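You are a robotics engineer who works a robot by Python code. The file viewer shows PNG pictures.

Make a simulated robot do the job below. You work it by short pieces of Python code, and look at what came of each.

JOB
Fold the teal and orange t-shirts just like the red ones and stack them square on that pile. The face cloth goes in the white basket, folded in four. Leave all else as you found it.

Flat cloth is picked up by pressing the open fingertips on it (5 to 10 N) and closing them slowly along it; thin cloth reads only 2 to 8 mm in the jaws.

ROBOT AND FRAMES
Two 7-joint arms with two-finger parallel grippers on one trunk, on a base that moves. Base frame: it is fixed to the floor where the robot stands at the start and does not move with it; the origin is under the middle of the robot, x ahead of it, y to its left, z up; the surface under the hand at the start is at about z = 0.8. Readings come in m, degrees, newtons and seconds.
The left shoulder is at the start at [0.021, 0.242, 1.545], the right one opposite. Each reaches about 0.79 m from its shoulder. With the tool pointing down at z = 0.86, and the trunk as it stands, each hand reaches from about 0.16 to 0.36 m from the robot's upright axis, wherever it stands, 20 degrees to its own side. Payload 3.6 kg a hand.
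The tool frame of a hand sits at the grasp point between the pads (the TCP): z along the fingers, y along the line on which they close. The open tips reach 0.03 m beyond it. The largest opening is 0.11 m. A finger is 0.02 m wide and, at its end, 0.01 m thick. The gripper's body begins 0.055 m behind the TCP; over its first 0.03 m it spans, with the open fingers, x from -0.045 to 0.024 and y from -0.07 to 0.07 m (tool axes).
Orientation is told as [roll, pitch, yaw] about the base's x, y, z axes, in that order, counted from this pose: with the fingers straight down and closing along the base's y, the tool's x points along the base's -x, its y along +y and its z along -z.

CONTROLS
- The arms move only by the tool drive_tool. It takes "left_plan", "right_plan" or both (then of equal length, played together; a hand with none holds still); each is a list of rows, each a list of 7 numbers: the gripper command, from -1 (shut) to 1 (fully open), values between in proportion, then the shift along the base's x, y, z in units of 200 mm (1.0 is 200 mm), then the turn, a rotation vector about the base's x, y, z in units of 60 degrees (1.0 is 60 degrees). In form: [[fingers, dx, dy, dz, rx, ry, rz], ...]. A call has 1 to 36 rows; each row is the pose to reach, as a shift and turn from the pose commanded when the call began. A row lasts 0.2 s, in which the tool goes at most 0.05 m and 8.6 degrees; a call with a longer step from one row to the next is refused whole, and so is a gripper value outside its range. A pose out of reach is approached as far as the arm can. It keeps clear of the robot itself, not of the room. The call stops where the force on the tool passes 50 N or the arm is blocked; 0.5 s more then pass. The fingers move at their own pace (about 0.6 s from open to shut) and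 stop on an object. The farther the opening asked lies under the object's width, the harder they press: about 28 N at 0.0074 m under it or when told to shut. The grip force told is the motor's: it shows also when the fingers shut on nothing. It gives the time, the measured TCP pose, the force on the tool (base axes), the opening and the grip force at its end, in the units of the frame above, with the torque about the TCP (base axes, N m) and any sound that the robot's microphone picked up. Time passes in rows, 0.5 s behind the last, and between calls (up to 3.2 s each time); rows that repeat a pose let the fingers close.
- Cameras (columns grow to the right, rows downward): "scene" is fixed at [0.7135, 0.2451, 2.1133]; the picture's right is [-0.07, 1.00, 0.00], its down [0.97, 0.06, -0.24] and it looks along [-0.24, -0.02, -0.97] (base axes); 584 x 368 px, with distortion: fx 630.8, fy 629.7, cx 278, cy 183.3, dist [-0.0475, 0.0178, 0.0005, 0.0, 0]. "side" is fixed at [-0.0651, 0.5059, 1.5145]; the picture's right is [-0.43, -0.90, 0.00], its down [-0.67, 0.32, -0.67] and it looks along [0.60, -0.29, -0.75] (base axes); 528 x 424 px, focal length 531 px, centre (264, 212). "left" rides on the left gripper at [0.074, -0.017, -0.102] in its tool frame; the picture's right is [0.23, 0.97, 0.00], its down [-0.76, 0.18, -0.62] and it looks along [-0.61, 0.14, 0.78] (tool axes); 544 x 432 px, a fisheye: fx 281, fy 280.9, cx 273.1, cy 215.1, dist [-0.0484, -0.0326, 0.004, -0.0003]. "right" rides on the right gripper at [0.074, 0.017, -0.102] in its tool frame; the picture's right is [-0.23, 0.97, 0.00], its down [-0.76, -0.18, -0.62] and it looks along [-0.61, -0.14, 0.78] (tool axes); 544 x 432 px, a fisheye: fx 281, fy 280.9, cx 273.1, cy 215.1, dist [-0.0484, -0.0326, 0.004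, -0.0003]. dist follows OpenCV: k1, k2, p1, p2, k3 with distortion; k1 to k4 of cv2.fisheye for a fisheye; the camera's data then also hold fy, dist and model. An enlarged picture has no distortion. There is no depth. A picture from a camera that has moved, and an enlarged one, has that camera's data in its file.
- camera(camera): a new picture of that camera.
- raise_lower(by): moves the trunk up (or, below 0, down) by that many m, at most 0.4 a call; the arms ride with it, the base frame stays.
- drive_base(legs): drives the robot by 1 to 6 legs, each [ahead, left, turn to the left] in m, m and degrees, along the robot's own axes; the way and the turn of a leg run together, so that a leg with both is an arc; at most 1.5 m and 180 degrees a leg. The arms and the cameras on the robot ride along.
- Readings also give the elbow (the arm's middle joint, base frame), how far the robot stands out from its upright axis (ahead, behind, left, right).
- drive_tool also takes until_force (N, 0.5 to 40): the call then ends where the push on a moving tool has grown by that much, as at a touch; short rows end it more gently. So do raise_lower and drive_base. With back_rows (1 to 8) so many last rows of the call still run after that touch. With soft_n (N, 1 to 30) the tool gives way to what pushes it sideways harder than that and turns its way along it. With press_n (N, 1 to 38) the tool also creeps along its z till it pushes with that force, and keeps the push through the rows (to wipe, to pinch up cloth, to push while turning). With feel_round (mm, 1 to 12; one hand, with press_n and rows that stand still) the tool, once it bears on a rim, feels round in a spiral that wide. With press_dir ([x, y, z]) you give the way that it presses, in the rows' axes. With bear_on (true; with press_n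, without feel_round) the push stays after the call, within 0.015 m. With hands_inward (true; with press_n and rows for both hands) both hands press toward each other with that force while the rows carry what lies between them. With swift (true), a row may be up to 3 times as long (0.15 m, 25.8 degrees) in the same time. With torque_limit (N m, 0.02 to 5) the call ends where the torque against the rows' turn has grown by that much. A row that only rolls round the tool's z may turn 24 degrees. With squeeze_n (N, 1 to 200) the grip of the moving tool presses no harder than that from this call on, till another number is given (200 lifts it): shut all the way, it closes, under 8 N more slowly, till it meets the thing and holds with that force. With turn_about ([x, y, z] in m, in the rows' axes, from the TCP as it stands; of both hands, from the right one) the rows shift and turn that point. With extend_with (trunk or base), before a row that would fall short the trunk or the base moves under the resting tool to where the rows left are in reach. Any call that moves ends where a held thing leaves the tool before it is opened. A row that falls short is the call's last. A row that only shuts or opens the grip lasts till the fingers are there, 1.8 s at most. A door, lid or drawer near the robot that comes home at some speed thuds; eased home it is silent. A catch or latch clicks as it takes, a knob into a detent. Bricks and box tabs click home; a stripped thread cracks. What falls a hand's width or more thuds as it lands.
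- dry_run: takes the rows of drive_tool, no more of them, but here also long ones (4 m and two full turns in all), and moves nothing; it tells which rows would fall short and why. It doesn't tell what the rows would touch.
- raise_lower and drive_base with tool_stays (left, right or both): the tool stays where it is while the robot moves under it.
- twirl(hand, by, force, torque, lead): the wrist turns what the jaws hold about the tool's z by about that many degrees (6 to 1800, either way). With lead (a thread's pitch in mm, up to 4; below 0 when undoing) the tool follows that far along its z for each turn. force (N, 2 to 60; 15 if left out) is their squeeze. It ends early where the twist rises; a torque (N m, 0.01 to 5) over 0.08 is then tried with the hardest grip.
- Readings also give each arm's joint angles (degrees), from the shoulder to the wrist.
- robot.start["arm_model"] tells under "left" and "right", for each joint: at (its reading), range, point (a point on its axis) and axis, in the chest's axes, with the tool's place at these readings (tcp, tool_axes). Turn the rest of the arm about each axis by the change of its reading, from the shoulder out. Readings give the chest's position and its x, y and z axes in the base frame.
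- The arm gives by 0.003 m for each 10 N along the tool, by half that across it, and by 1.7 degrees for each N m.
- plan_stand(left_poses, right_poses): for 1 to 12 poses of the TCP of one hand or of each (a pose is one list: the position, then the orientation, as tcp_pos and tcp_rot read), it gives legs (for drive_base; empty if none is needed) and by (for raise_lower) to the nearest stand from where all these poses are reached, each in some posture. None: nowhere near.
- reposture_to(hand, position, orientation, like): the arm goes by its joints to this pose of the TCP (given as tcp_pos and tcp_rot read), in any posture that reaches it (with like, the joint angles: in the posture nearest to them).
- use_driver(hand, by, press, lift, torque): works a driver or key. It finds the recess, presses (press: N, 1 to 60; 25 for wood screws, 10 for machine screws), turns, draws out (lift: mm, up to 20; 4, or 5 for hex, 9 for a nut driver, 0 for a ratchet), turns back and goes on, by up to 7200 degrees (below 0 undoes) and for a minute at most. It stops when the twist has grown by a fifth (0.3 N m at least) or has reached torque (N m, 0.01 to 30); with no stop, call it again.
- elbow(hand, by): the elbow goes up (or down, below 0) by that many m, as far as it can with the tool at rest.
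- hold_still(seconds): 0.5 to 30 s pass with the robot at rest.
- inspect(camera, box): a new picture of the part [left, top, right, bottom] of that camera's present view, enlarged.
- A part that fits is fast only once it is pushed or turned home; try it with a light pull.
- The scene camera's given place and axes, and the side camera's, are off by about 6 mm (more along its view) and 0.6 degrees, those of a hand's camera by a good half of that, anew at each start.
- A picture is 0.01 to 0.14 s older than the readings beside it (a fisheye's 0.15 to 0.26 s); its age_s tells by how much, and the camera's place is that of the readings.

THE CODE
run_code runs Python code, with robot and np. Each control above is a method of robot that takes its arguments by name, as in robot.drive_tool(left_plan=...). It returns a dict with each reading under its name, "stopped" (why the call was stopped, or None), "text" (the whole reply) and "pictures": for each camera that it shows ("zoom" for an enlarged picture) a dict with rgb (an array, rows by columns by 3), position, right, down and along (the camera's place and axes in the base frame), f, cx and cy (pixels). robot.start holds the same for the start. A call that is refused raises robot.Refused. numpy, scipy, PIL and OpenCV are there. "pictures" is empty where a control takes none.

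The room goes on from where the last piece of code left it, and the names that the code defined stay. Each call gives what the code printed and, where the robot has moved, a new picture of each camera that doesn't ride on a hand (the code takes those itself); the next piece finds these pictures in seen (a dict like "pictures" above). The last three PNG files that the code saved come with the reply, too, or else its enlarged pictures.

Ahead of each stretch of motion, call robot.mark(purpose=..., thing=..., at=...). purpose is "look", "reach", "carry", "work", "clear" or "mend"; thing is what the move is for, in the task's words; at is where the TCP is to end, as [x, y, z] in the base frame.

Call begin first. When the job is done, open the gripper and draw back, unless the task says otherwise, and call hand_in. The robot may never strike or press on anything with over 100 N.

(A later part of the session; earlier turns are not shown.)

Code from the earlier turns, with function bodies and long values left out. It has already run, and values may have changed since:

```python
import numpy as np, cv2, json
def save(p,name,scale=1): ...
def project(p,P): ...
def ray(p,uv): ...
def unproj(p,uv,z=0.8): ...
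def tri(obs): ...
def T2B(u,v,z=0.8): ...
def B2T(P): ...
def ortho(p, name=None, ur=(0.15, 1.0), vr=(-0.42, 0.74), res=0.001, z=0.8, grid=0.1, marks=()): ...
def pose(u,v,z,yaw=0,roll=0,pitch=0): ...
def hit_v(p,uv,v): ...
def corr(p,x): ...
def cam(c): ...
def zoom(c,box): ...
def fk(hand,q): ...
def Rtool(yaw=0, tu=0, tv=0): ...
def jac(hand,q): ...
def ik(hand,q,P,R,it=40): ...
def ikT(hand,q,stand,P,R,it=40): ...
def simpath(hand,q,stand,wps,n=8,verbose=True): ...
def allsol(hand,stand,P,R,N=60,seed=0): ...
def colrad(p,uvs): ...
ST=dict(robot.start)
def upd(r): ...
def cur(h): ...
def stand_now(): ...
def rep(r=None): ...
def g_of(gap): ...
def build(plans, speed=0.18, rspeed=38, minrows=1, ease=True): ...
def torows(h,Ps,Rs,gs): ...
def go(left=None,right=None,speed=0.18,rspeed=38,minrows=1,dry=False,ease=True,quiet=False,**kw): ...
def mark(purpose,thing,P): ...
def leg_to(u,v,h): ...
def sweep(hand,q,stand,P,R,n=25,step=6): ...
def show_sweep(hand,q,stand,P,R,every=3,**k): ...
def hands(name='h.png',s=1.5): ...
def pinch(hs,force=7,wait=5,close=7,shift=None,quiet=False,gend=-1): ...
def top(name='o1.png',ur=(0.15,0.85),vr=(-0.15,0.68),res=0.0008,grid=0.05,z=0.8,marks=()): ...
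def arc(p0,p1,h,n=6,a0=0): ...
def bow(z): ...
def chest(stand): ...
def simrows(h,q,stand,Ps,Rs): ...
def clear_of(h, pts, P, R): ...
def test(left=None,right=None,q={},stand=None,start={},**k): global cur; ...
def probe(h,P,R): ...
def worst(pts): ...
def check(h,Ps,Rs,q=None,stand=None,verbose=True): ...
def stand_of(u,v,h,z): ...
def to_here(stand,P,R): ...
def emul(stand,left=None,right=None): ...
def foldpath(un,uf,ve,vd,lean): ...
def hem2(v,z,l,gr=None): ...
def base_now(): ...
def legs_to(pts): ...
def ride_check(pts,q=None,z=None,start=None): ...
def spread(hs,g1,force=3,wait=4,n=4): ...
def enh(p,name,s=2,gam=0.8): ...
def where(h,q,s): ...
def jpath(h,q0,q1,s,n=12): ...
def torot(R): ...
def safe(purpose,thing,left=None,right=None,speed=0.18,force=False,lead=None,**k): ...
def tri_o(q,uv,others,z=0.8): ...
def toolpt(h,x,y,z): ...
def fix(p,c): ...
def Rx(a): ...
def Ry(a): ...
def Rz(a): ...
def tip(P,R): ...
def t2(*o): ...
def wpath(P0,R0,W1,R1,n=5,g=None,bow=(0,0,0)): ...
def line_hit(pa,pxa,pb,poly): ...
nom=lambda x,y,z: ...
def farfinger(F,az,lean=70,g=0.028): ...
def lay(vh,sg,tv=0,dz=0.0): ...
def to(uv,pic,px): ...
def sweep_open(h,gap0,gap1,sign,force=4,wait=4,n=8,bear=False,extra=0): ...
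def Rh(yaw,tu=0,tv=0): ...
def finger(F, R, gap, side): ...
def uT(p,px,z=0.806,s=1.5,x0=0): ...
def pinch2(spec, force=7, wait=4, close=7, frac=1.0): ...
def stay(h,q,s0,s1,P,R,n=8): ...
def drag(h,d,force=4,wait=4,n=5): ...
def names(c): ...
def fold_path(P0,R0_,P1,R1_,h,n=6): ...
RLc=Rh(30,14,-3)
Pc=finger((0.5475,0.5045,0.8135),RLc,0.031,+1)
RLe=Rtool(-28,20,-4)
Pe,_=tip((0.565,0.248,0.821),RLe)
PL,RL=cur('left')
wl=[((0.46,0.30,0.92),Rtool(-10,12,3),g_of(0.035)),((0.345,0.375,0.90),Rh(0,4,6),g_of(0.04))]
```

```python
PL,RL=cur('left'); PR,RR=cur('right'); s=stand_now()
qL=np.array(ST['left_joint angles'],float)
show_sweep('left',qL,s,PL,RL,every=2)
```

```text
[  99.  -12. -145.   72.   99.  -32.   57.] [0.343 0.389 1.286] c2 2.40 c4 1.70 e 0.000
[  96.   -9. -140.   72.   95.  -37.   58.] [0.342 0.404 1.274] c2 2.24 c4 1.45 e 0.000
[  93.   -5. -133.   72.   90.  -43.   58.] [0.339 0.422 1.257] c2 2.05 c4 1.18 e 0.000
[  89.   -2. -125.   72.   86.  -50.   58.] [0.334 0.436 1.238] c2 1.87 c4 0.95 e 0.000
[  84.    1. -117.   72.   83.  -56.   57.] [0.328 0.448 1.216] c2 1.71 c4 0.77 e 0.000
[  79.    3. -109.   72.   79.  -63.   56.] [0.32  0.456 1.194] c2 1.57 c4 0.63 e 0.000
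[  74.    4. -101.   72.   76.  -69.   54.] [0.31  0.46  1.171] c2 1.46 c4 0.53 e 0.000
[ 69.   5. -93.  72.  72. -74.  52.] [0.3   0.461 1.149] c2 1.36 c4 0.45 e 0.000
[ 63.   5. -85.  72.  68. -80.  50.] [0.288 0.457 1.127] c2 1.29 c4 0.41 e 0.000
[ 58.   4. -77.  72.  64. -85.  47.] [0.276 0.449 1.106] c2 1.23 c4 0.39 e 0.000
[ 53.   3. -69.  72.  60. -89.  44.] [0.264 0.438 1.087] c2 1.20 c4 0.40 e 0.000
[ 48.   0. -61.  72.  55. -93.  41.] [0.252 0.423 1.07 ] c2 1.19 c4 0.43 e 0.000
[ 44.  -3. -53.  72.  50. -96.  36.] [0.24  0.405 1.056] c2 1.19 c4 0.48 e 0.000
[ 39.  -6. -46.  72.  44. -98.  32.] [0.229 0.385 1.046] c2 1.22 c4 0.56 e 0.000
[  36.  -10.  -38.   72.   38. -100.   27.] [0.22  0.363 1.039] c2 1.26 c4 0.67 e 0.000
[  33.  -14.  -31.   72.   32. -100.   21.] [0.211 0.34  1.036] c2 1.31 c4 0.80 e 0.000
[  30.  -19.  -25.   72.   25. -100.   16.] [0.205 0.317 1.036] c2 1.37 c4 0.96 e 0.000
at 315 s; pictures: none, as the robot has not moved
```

```python
qlo=np.array([39.,-6,-46,72,44,-98,32])
for ql_ in (qlo,np.array([36.,-10,-38,72,38,-100,27])):
    wl=[((0.46,0.30,0.92),Rtool(-10,14,3),g_of(0.035)),((0.325,0.385,0.90),Rh(0,10,4),g_of(0.04)),((0.305,0.39,0.85),Rh(0,10,4),None),((0.305,0.345,0.87),Rh(0,10,0),None),((0.305,0.305,0.845),Rh(0,10,-3),None)]
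    ok,qq=test(left=wl,q={'left':ql_})
    wl2=[((0.31,0.32,0.90),Rtool(-45,8,0),None),((0.30,0.335,0.87),Rtool(-90,5,0),None),((0.30,0.335,0.84),Rtool(-90,5,0),None)]
    ok,q2=test(left=wl2,q=qq,start={'left':(np.array(wl[-1][0]),wl[-1][1])})
    wl3=[((0.34,0.335,0.95),Rtool(-90,12,0),None),((0.47,0.335,1.0),Rtool(-90,25,0),None),((0.6,0.335,0.95),Rtool(-90,35,0),None),((0.645,0.335,0.86),Rtool(-90,38,0),None)]
    test(left=wl3,q=q2,start={'left':(np.array(wl2[-1][0]),wl2[-1][1])})
wr=[((0.36,0.16,0.91),Rtool(90,5,2),None),((0.30,0.215,0.87),Rtool(90,3,0),None),((0.30,0.215,0.84),Rtool(90,3,0),None),((0.34,0.215,0.95),Rtool(90,12,0),None),((0.47,0.215,1.0),Rtool(90,25,0),None),((0.6,0.215,0.95),Rtool(90,35,0),None),((0.645,0.215,0.86),Rtool(90,38,0),None)]
test(right=wr[:3]); test(right=wr); r=go(right=wr[:3],dry=True)
```

```text
left OK err 0.000 mg [ 64.  18. 103.  20. 109.  22. 110.] wall 0.119 elb 0.114 worst -0.059 low 0.891 q [  -2.   10.  -35.  118.   44. -119.   61.] elb [0.006 0.414 0.976]
left BAD err 0.000 mg [ 65.  33.  98.  19.  94.  21. 113.] wall 0.068 elb 0.063 worst -0.033 low 0.889 q [  12.   25.  -49.  117.   60. -120.  -11.] elb [0.052 0.507 1.   ]
left BAD err 0.000 mg [ 79.  22.  94.  16.  82.  16. 126.] wall 0.068 elb 0.063 worst -0.039 low 0.860 q [ 50.  -1. -53.  48.  31. -54. -46.] elb [0.261 0.422 1.079]
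left OK err 0.000 mg [ 59.  13. 111.  20. 119.  24. 122.] wall 0.171 elb 0.166 worst -0.059 low 0.891 q [  -7.    1.  -28.  118.   37. -119.   50.] elb [-0.008  0.366  0.977]
left BAD err 0.000 mg [ 59.  24. 104.  19.  99.  19. 124.] wall 0.094 elb 0.089 worst -0.033 low 0.889 q [   7.   21.  -43.  117.   57. -123.  -16.] elb [0.037 0.481 0.99 ]
left BAD err 0.000 mg [ 73.  21.  96.  16.  84.   7. 125.] wall 0.097 elb 0.092 worst -0.039 low 0.860 q [ 49.  -2. -51.  48.  29. -54. -47.] elb [0.259 0.418 1.077]
right OK err 0.000 mg [ 96.  34.  70.  23.  81.  29. 113.] wall 0.096 elb 0.091 worst 0.080 low 0.891 q [  30.   11.  -77.  105.   68. -124.   49.] elb [ 0.309 -0.073  1.009]
right OK err 0.000 mg [96. 32. 71. 23. 64.  3. 92.] wall 0.096 elb 0.091 worst 0.079 low 0.860 q [ 53.   9. -73.  62.  34. -79.  12.] elb [ 0.401 -0.034  1.086]
8 rows; every row is in reach
at 315 s; pictures: scene, side
```

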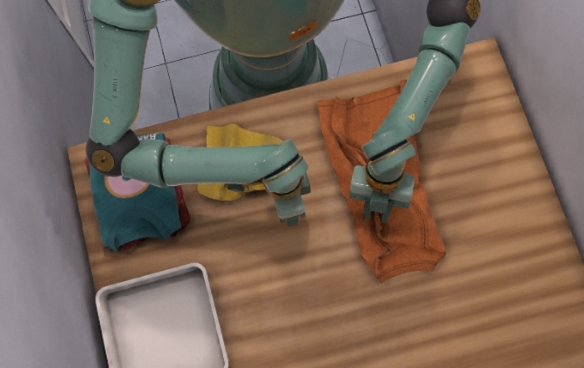

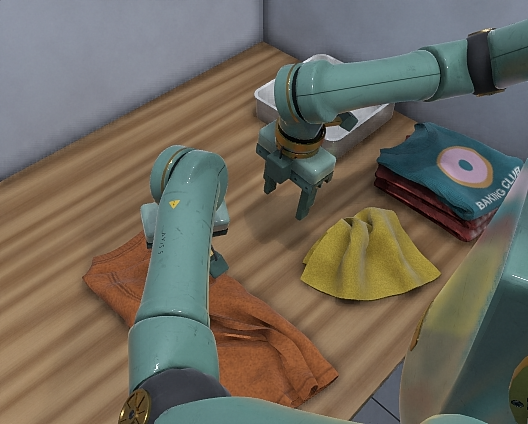

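```python
for zt in (1.36,1.39):
    s1=stand_of(0.051,0.14,16.3,zt); dz=zt-1.289; print('--',zt,np.round(s1,3))
    wl=[((0.44,0.31,0.95),Rtool(-10,14,3),g_of(0.035)),((0.325,0.385,0.90),Rh(0,8,4),g_of(0.04)),((0.305,0.39,0.85),Rh(0,8,4),None),((0.305,0.345,0.87),Rh(0,8,0),None),((0.305,0.305,0.845),Rh(0,8,-3),None)]
    ok,qq=test(left=wl,q={'left':qlo},stand=s1,start={'left':(PL+[0,0,dz],RL)})
    wl2=[((0.31,0.32,0.89),Rtool(-45,8,0),None),((0.30,0.335,0.87),Rtool(-90,5,0),None),((0.30,0.335,0.84),Rtool(-90,5,0),None)]
    ok,q2=test(left=wl2,q=qq,stand=s1,start={'left':(np.array(wl[-1][0]),wl[-1][1])})
    wl3=[((0.345,0.335,0.93),Rtool(-90,15,0),None),((0.47,0.335,0.99),Rtool(-90,30,0),None),((0.6,0.335,0.99),Rtool(-90,38,0),None)]
    test(left=wl3,q=q2,stand=s1,start={'left':(np.array(wl2[-1][0]),wl2[-1][1])})
    wr=[((0.36,0.16,0.92),Rtool(90,5,2),None),((0.30,0.215,0.87),Rtool(90,3,0),None),((0.30,0.215,0.84),Rtool(90,3,0),None),((0.345,0.215,0.93),Rtool(90,15,0),None),((0.47,0.215,0.99),Rtool(90,30,0),None),((0.6,0.215,0.99),Rtool(90,38,0),None)]
    test(right=wr,stand=s1,start={'right':(PR+[0,0,dz],RR)})
```

```text
-- 1.36 [ 0.066  0.144 16.3    1.36 ]
left OK err 0.000 mg [ 66.  19. 102.  34. 116.  42. 115.] wall 0.103 elb 0.098 worst -0.034 low 0.892 q [   0.   12.  -40.  102.   39. -101.   56.] elb [0.014 0.431 1.05 ]
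left BAD err 0.000 mg [ 67.  36.  86.  34. 108.  52. 118.] wall 0.051 elb 0.046 worst -0.011 low 0.889 q [ 17.  27. -61. 101.  52. -97. -17.] elb [0.067 0.519 1.082]
left BAD err 0.000 mg [ 83.  32.  86.  29. 109.  56. 139.] wall 0.044 elb 0.039 worst -0.020 low 0.906 q [ 46.   9. -57.  73.  39. -72. -33.] elb [0.227 0.471 1.145]
right OK err 0.000 mg [ 88.  32.  73.  34.  95.  31. 130.] wall 0.107 elb 0.102 worst 0.092 low 0.898 q [ 50.  13. -70.  81.  41. -98.  19.] elb [ 0.392 -0.059  1.158]
-- 1.39 [ 0.06   0.143 16.3    1.39 ]
left OK err 0.000 mg [ 67.  18. 101.  40. 119.  52. 117.] wall 0.101 elb 0.096 worst -0.022 low 0.892 q [  2.  13. -42.  95.  36. -93.  53.] elb [0.019 0.434 1.081]
left OK err 0.000 mg [ 68.  36.  82.  41. 111.  61. 121.] wall 0.054 elb 0.049 worst 0.001 low 0.889 q [ 18.  26. -65.  94.  49. -89. -20.] elb [0.072 0.514 1.113]
left BAD err 0.000 mg [ 84.  31.  83.  35. 113.  65. 137.] wall 0.044 elb 0.039 worst -0.011 low 0.906 q [ 46.   8. -60.  66.  36. -65. -35.] elb [0.226 0.463 1.177]
right OK err 0.000 mg [ 86.  30.  75.  40. 100.  41. 137.] wall 0.115 elb 0.110 worst 0.101 low 0.898 q [ 47.  11. -69.  74.  36. -91.  15.] elb [ 0.377 -0.051  1.179]
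at 315 s; pictures: none, as the robot has not moved
```

```python
mark('reach','orange t-shirt',PL+[0,0,0.10])
r=upd(robot.raise_lower(by=0.10)); rep(r)
PL,RL=cur('left'); qL=np.array(ST['left_joint angles'],float)
show_sweep('left',qL,stand_now(),PL,RL,every=2)
q=top('o1.png',ur=(0.2,0.75),vr=(0.0,0.62),res=0.0006,grid=0.05,z=0.805)
pl,pr=hands()
```

```text
stopped: None t 316.9
left T [0.5482 0.237  0.995 ] z-ax [ 0.34 -0.07 -0.94] yaw -27 gap 0.0224 F [-0.2  0.9  0.5] elb [0.235 0.399 1.167] q [ 43.  -4. -53.  68.  50. -93.  34.]
right T [0.4896 0.0702 1.0152] z-ax [ 0.11  0.04 -0.99] yaw 90 gap 0.0595 F [-0.  -0.1 -0.1] elb [ 0.382 -0.212  1.222] q [  48.   42.  -70.  109.   84. -104.   20.]
stand [ 0.063  0.142 16.3    1.388]
[  94.  -12. -145.   67.  104.  -33.   49.] [0.327 0.385 1.376] c2 2.39 c4 1.70 e 0.000
[  91.   -9. -138.   67.   98.  -38.   51.] [0.326 0.402 1.363] c2 2.18 c4 1.39 e 0.000
[  87.   -5. -130.   67.   93.  -45.   52.] [0.323 0.417 1.346] c2 1.99 c4 1.13 e 0.000
[  83.   -2. -123.   67.   88.  -51.   52.] [0.318 0.43  1.328] c2 1.82 c4 0.92 e 0.000
[  79.    0. -115.   67.   84.  -57.   52.] [0.311 0.44  1.308] c2 1.67 c4 0.74 e 0.000
[  74.    2. -107.   67.   80.  -63.   51.] [0.303 0.446 1.287] c2 1.54 c4 0.61 e 0.000
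[ 69.   3. -98.  67.  76. -69.  49.] [0.294 0.449 1.265] c2 1.43 c4 0.52 e 0.000
[ 64.   3. -90.  67.  72. -74.  48.] [0.284 0.448 1.244] c2 1.34 c4 0.45 e 0.000
[ 59.   3. -82.  67.  68. -79.  45.] [0.274 0.443 1.224] c2 1.27 c4 0.41 e 0.000
[ 54.   2. -74.  67.  63. -84.  43.] [0.263 0.434 1.205] c2 1.22 c4 0.40 e 0.000
[ 50.   0. -65.  67.  58. -88.  40.] [0.252 0.422 1.188] c2 1.20 c4 0.42 e 0.000
[ 45.  -2. -57.  67.  53. -91.  36.] [0.241 0.407 1.173] c2 1.19 c4 0.46 e 0.000
[ 41.  -5. -49.  67.  47. -94.  32.] [0.23  0.39  1.161] c2 1.20 c4 0.52 e 0.000
[ 37.  -9. -42.  67.  41. -96.  27.] [0.221 0.37  1.153] c2 1.23 c4 0.61 e 0.000
[ 34. -13. -34.  67.  35. -97.  22.] [0.213 0.349 1.147] c2 1.27 c4 0.73 e 0.000
[ 32. -17. -27.  67.  29. -97.  17.] [0.206 0.328 1.146] c2 1.32 c4 0.87 e 0.000
[ 30. -21. -21.  67.  22. -97.  12.] [0.201 0.307 1.147] c2 1.39 c4 1.03 e 0.000
at 317 s; pictures: scene, side, o1.png, h.png
```

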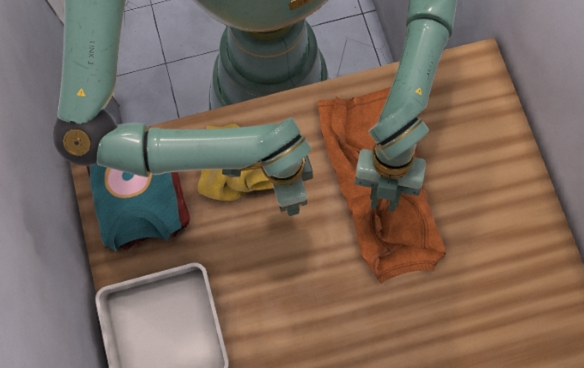

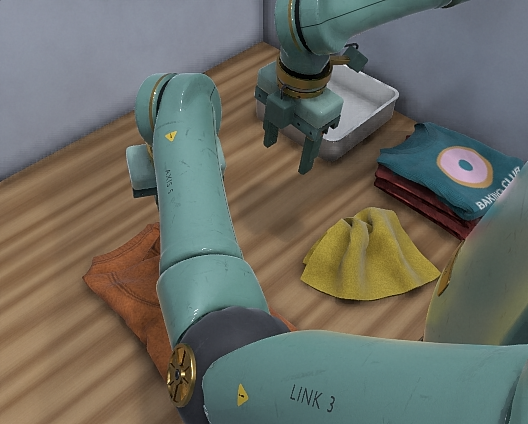

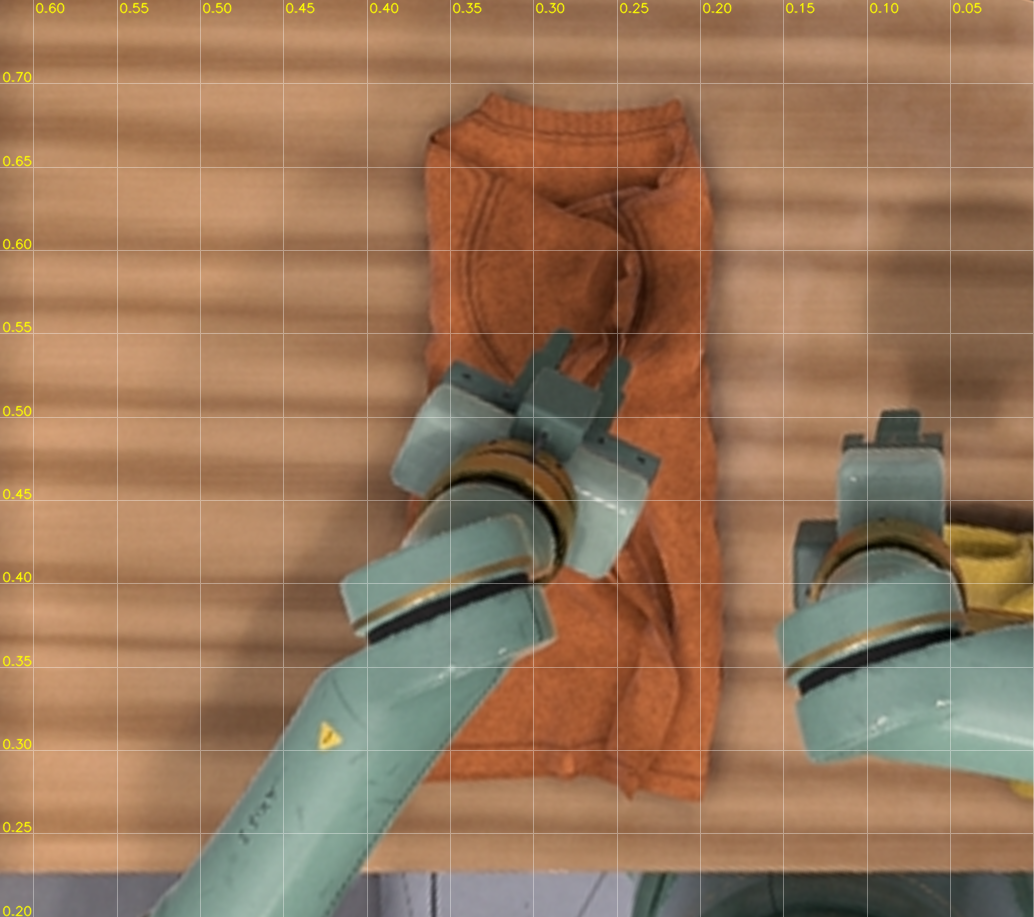

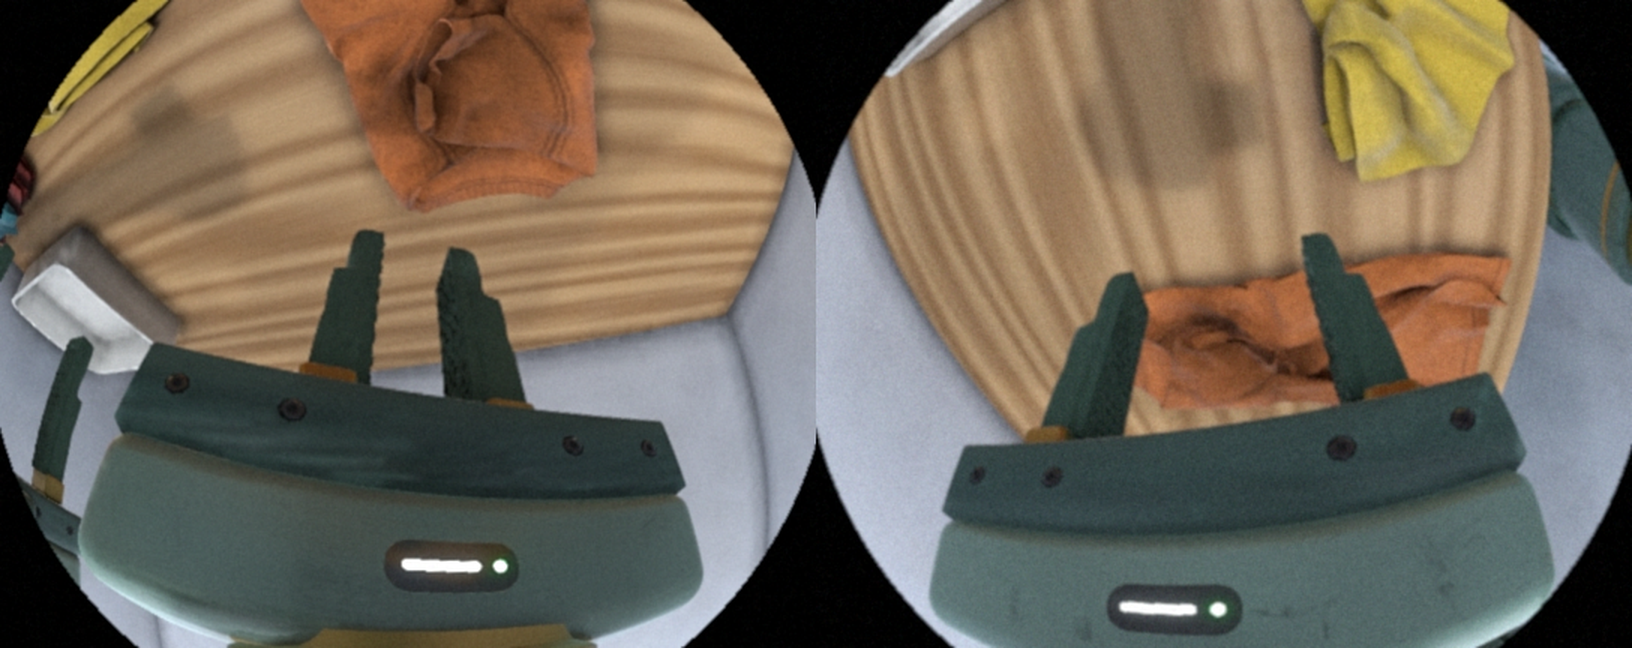

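```python
r=upd(robot.elbow(hand='left',by=-0.017)); rep(r)
wl=[((0.44,0.31,0.96),Rtool(-10,14,3),g_of(0.035)),((0.325,0.385,0.915),Rh(0,6,4),g_of(0.04))]
r=safe('reach','orange t-shirt',left=wl)
q=top('o1.png',ur=(0.22,0.55),vr=(0.15,0.48),res=0.0003,grid=0.05,z=0.81)
pl,pr=hands()
```

```text
stopped: None t 317.7
left T [0.5479 0.236  0.9961] z-ax [ 0.34 -0.07 -0.94] yaw -27 gap 0.0224 F [-0.3  0.4  0.4] elb [0.223 0.374 1.154] q [ 38.  -8. -43.  68.  43. -96.  28.]
right T [0.4896 0.0698 1.0155] z-ax [ 0.11  0.04 -0.99] yaw 90 gap 0.0595 F [ 0.   0.1 -0.2] elb [ 0.382 -0.212  1.222] q [  48.   42.  -70.  109.   84. -104.   20.]
stand [ 0.063  0.142 16.3    1.388]
left OK err 0.000 mg [ 68.  17. 104.  38. 118.  46. 118.] wall 0.134 elb 0.129 worst -0.027 low 0.962 q [   2.   13.  -29.  106.   46. -117.   54.] elb [0.025 0.441 1.081]
8 rows; every row is in reach
8 rows
stopped: None t 319.8
left T [0.3254 0.3857 0.9154] z-ax [ 0.1   0.07 -0.99] yaw 0 gap 0.0411 F [-0.1  0.6  0.4] elb [0.023 0.434 1.08 ] q [   1.   12.  -27.  106.   44. -118.   52.]
right T [0.4896 0.0699 1.0155] z-ax [ 0.11  0.04 -0.99] yaw 90 gap 0.0595 F [ 0.   0.1 -0.2] elb [ 0.382 -0.212  1.222] q [  48.   42.  -70.  109.   84. -104.   20.]
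stand [ 0.063  0.142 16.3    1.388]
at 320 s; pictures: scene, side, o1.png, h.png
```

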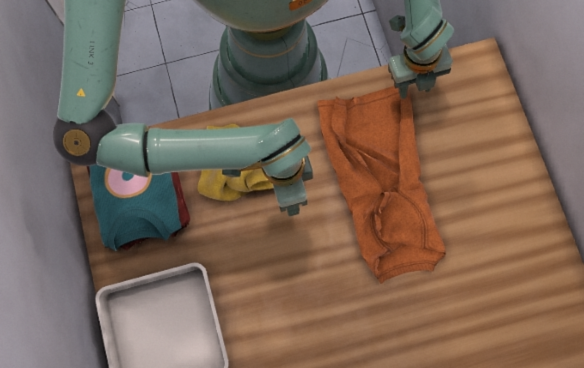

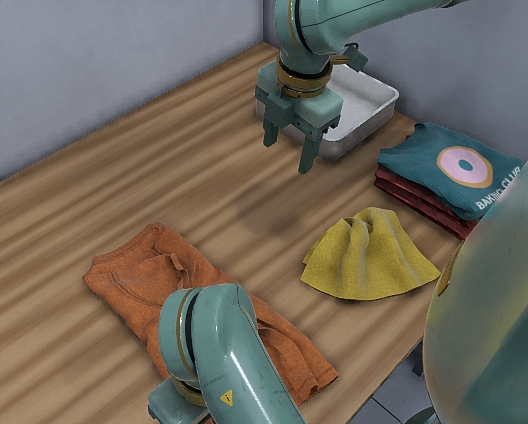

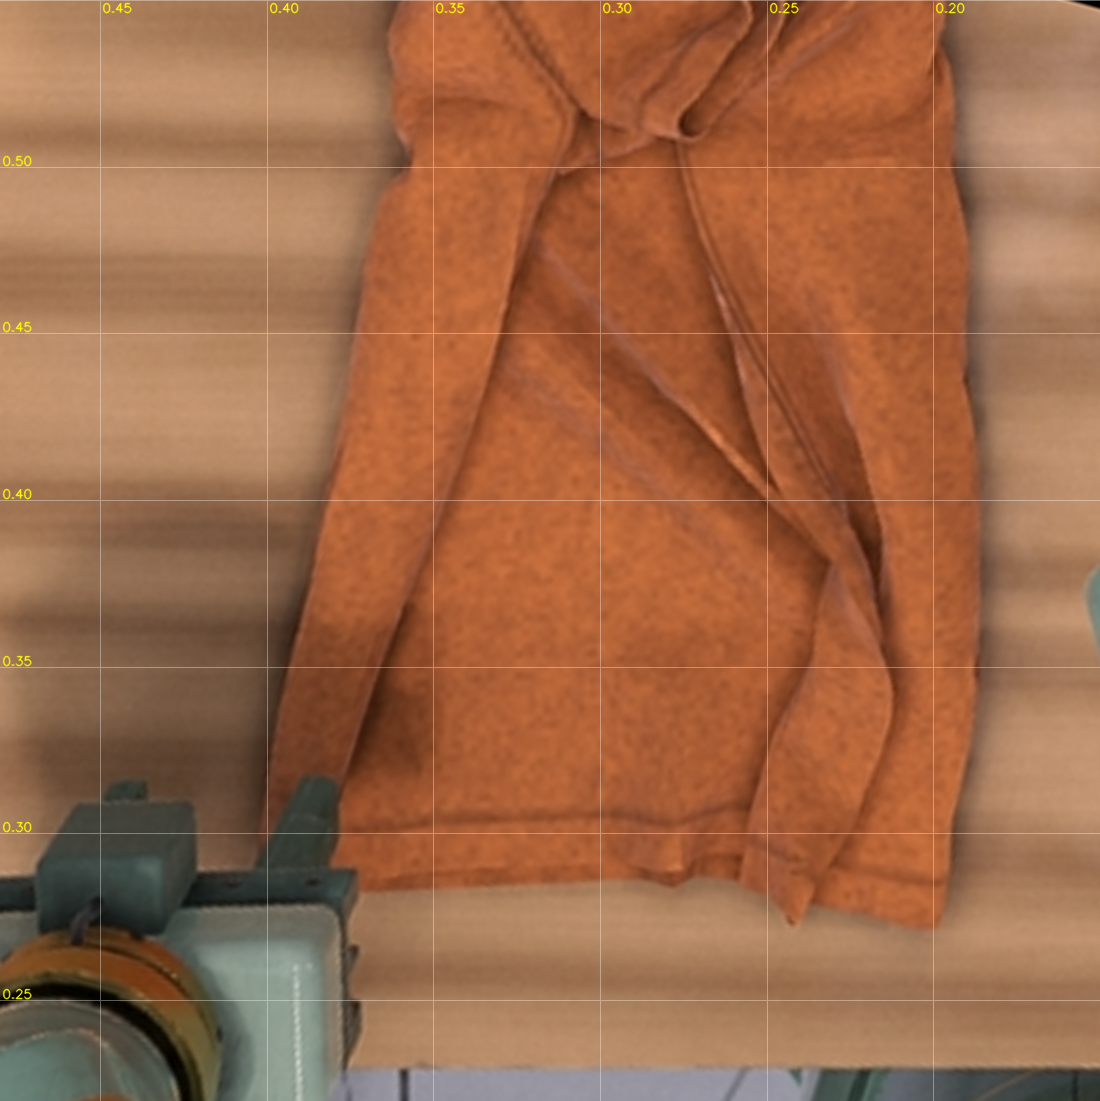

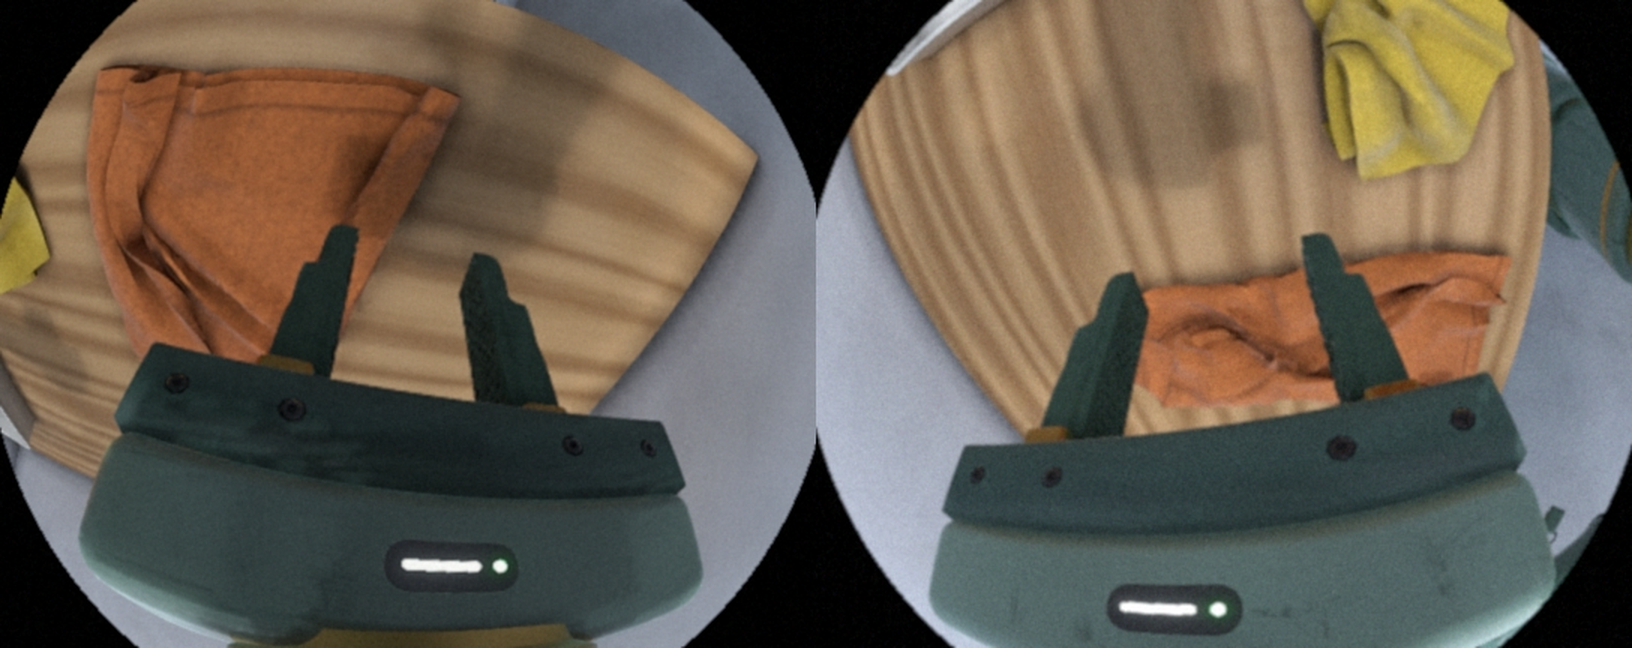

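```python
zl=zoom('left',[215,35,335,150]); enh(zl,'a.png',2)
zs=zoom('scene',[370,70,440,130]); save(zs,'b.png',2)
ortho(pl,'o2.png',ur=(0.25,0.42),vr=(0.30,0.45),res=0.0002,z=0.808,grid=0.02)
```

```text
at 320 s; pictures: a.png, b.png, o2.png
```

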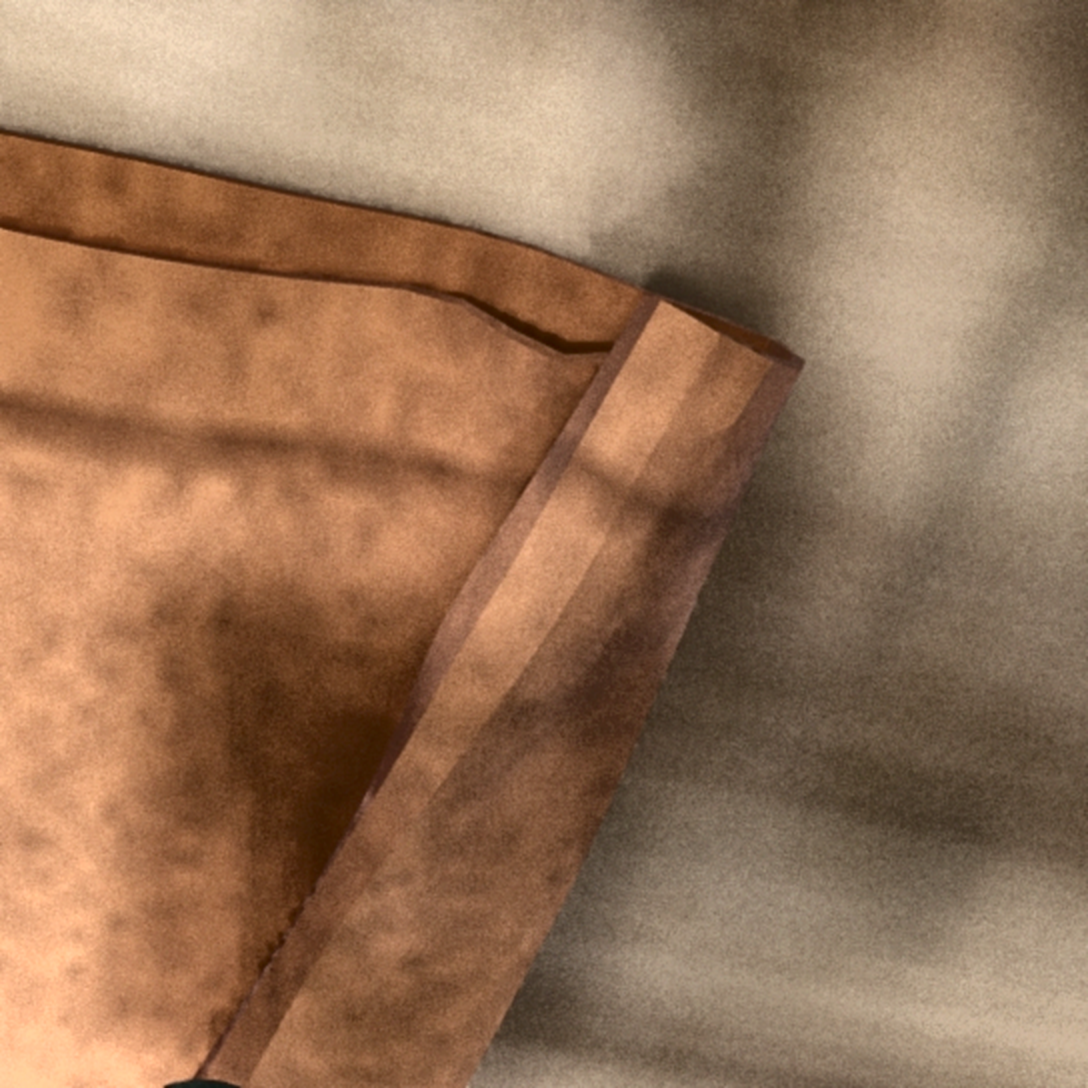

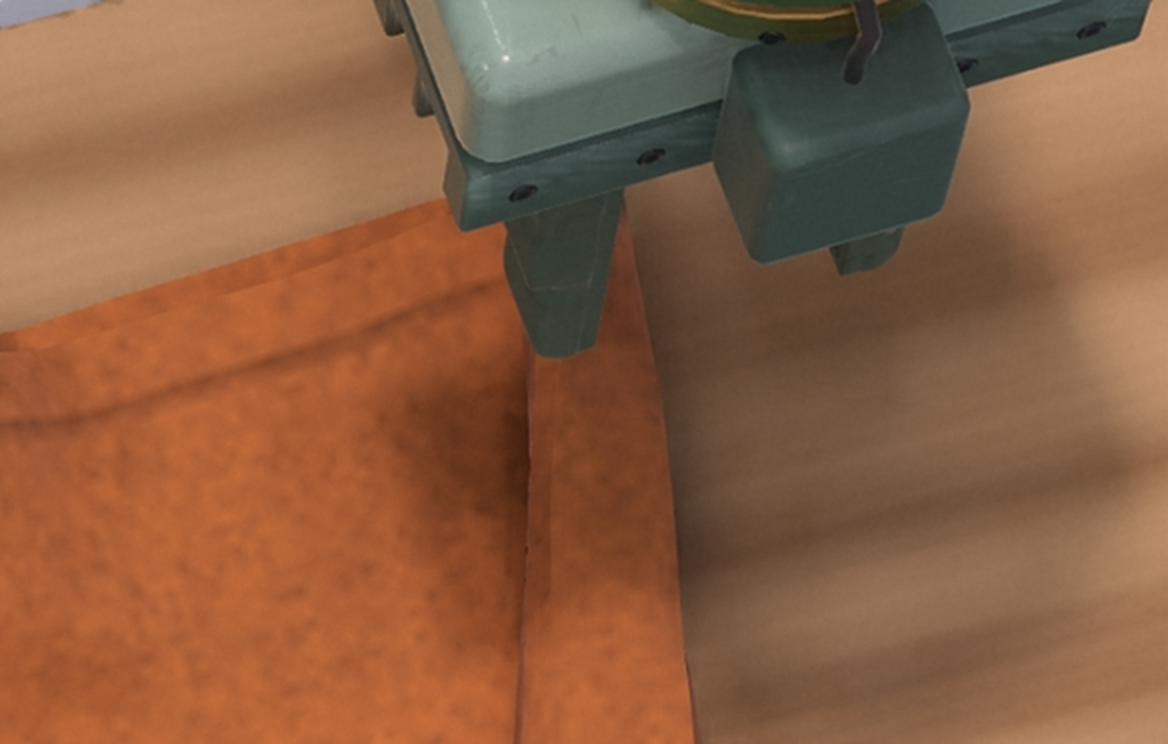

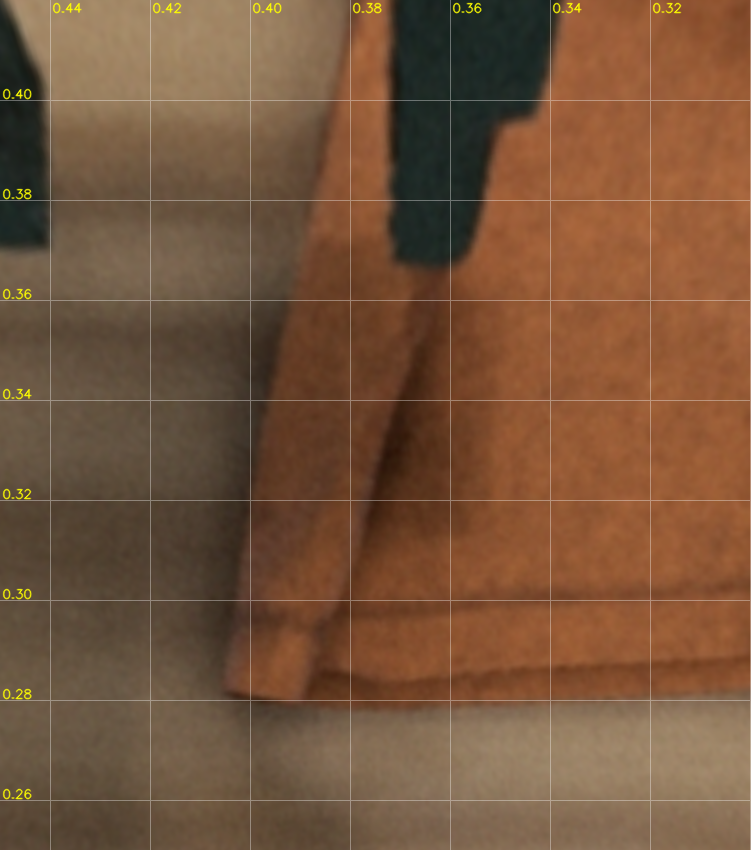

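```python
RLq=Rh(-11,4,-9); gp=0.033
Pq=finger((0.304,0.4095,0.811),RLq,gp,+1)
wl=[(Pq+[0.002,0.002,0.03],RLq,g_of(gp)),(Pq,RLq,None)]
r=safe('reach','orange t-shirt',left=wl,speed=0.1)
pl,pr=hands()
zl=zoom('left',[180,90,380,260]); enh(zl,'a.png',2)
```

```text
left OK err 0.000 mg [ 66.  39. 120.  39. 107.  52. 127.] wall 0.104 elb 0.099 worst -0.043 low 0.885 q [  1.  18. -27.  93.  54. -97.  27.] elb [0.011 0.467 1.087]
4 rows; every row is in reach
4 rows
stopped: None t 321.0
left T [0.2993 0.3936 0.8433] z-ax [ 0.04 -0.17 -0.99] yaw -11 gap 0.0341 F [-0.5  0.9  0.7] elb [0.012 0.47  1.088] q [  1.  19. -27.  93.  55. -96.  28.]
right T [0.4895 0.07   1.0156] z-ax [ 0.11  0.04 -0.99] yaw 90 gap 0.0595 F [-0.2 -0.  -0.1] elb [ 0.382 -0.212  1.222] q [  48.   42.  -70.  109.   84. -105.   20.]
stand [ 0.063  0.142 16.3    1.388]
at 321 s; pictures: scene, side, h.png, a.png
```

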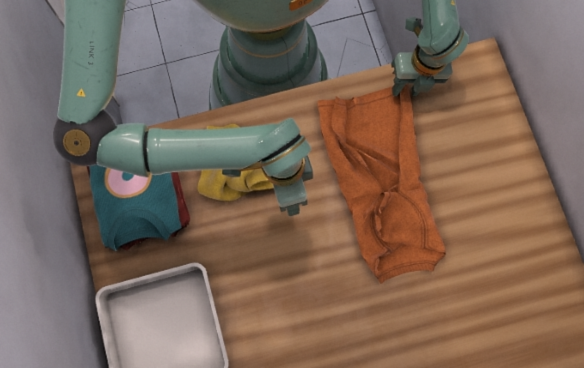

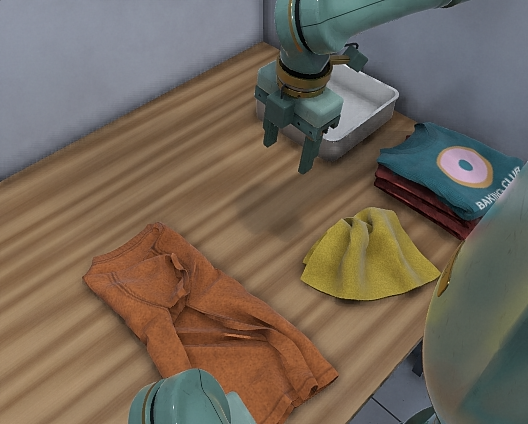

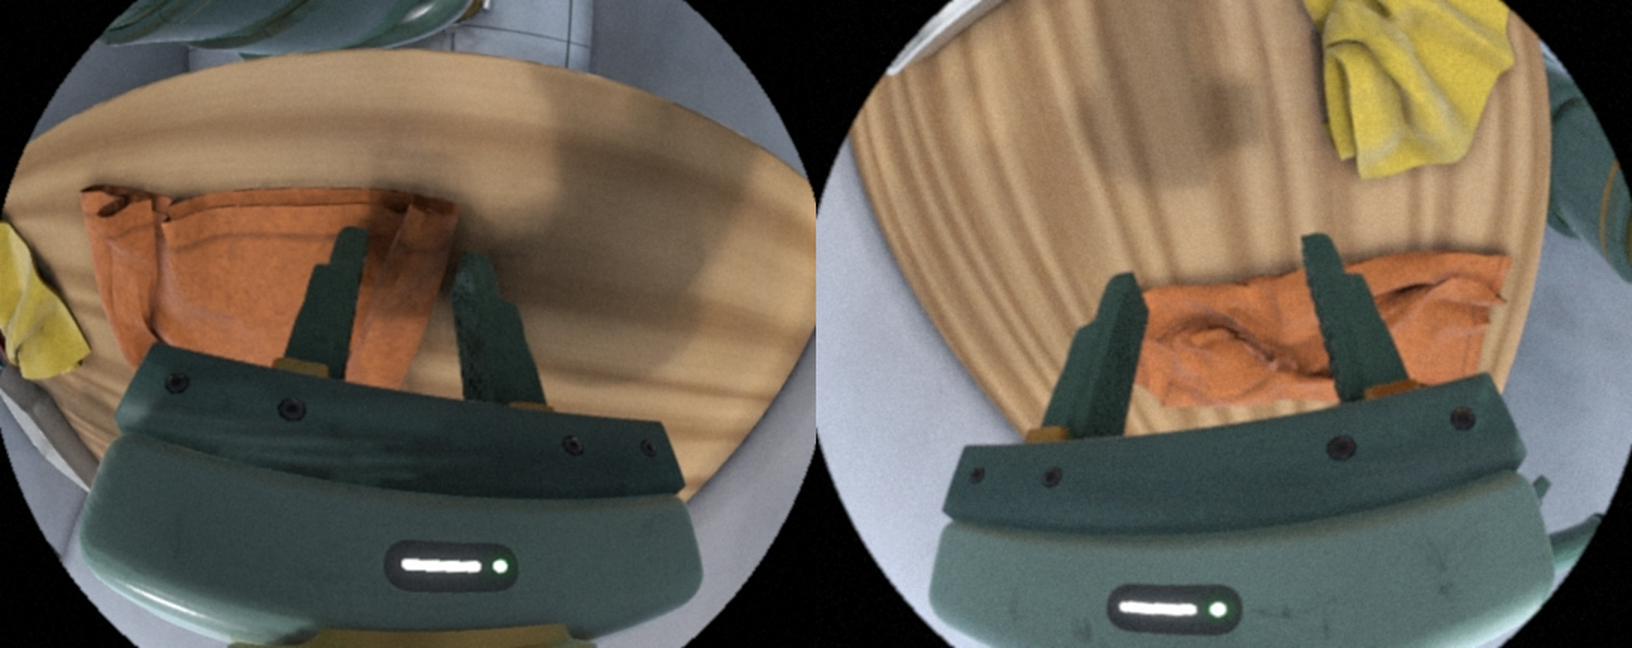

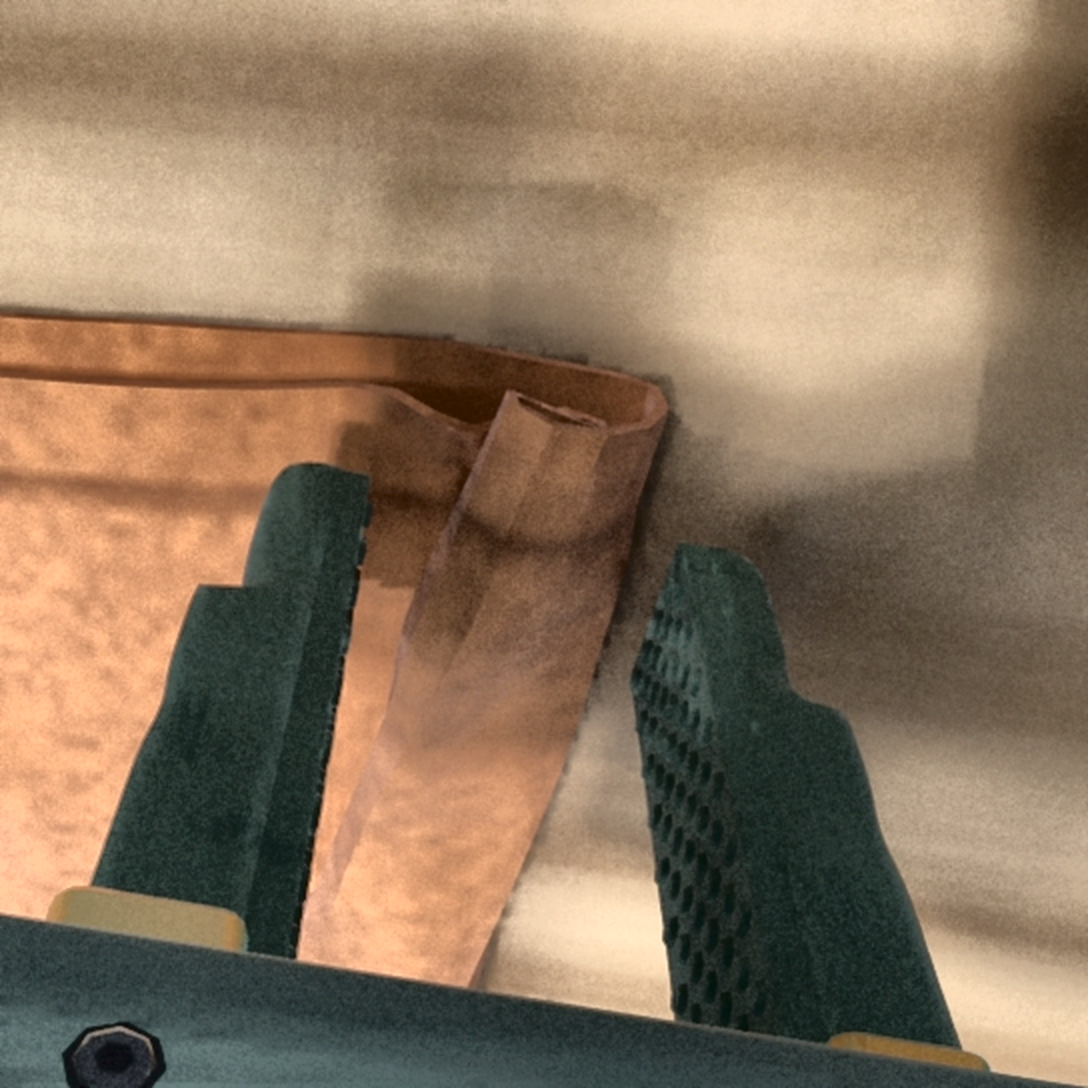

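```python
mark('work','orange t-shirt',cur('left')[0]+[0,0.011,-0.007])
r=pinch2({'left':+1},force=5,wait=5,close=5,frac=0.7)
pl,pr=hands()
zl=zoom('left',[180,90,380,260]); enh(zl,'a.png',2)
```

```text
stopped: None t 328.2
left T [0.3008 0.4012 0.8344] z-ax [ 0.03 -0.17 -0.99] yaw -11 gap 0.0057 F [-1.5  0.6  4.8] elb [0.015 0.473 1.088] q [  2.  19. -27.  91.  55. -94.  26.]
right T [0.4893 0.0699 1.0157] z-ax [ 0.11  0.04 -0.99] yaw 90 gap 0.0595 F [-0.1  0.1  0.2] elb [ 0.382 -0.212  1.222] q [  48.   42.  -70.  109.   84. -105.   20.]
stand [ 0.062  0.142 16.3    1.388]
{'left': 3.3}
at 328 s; pictures: scene, side, h.png, a.png
```

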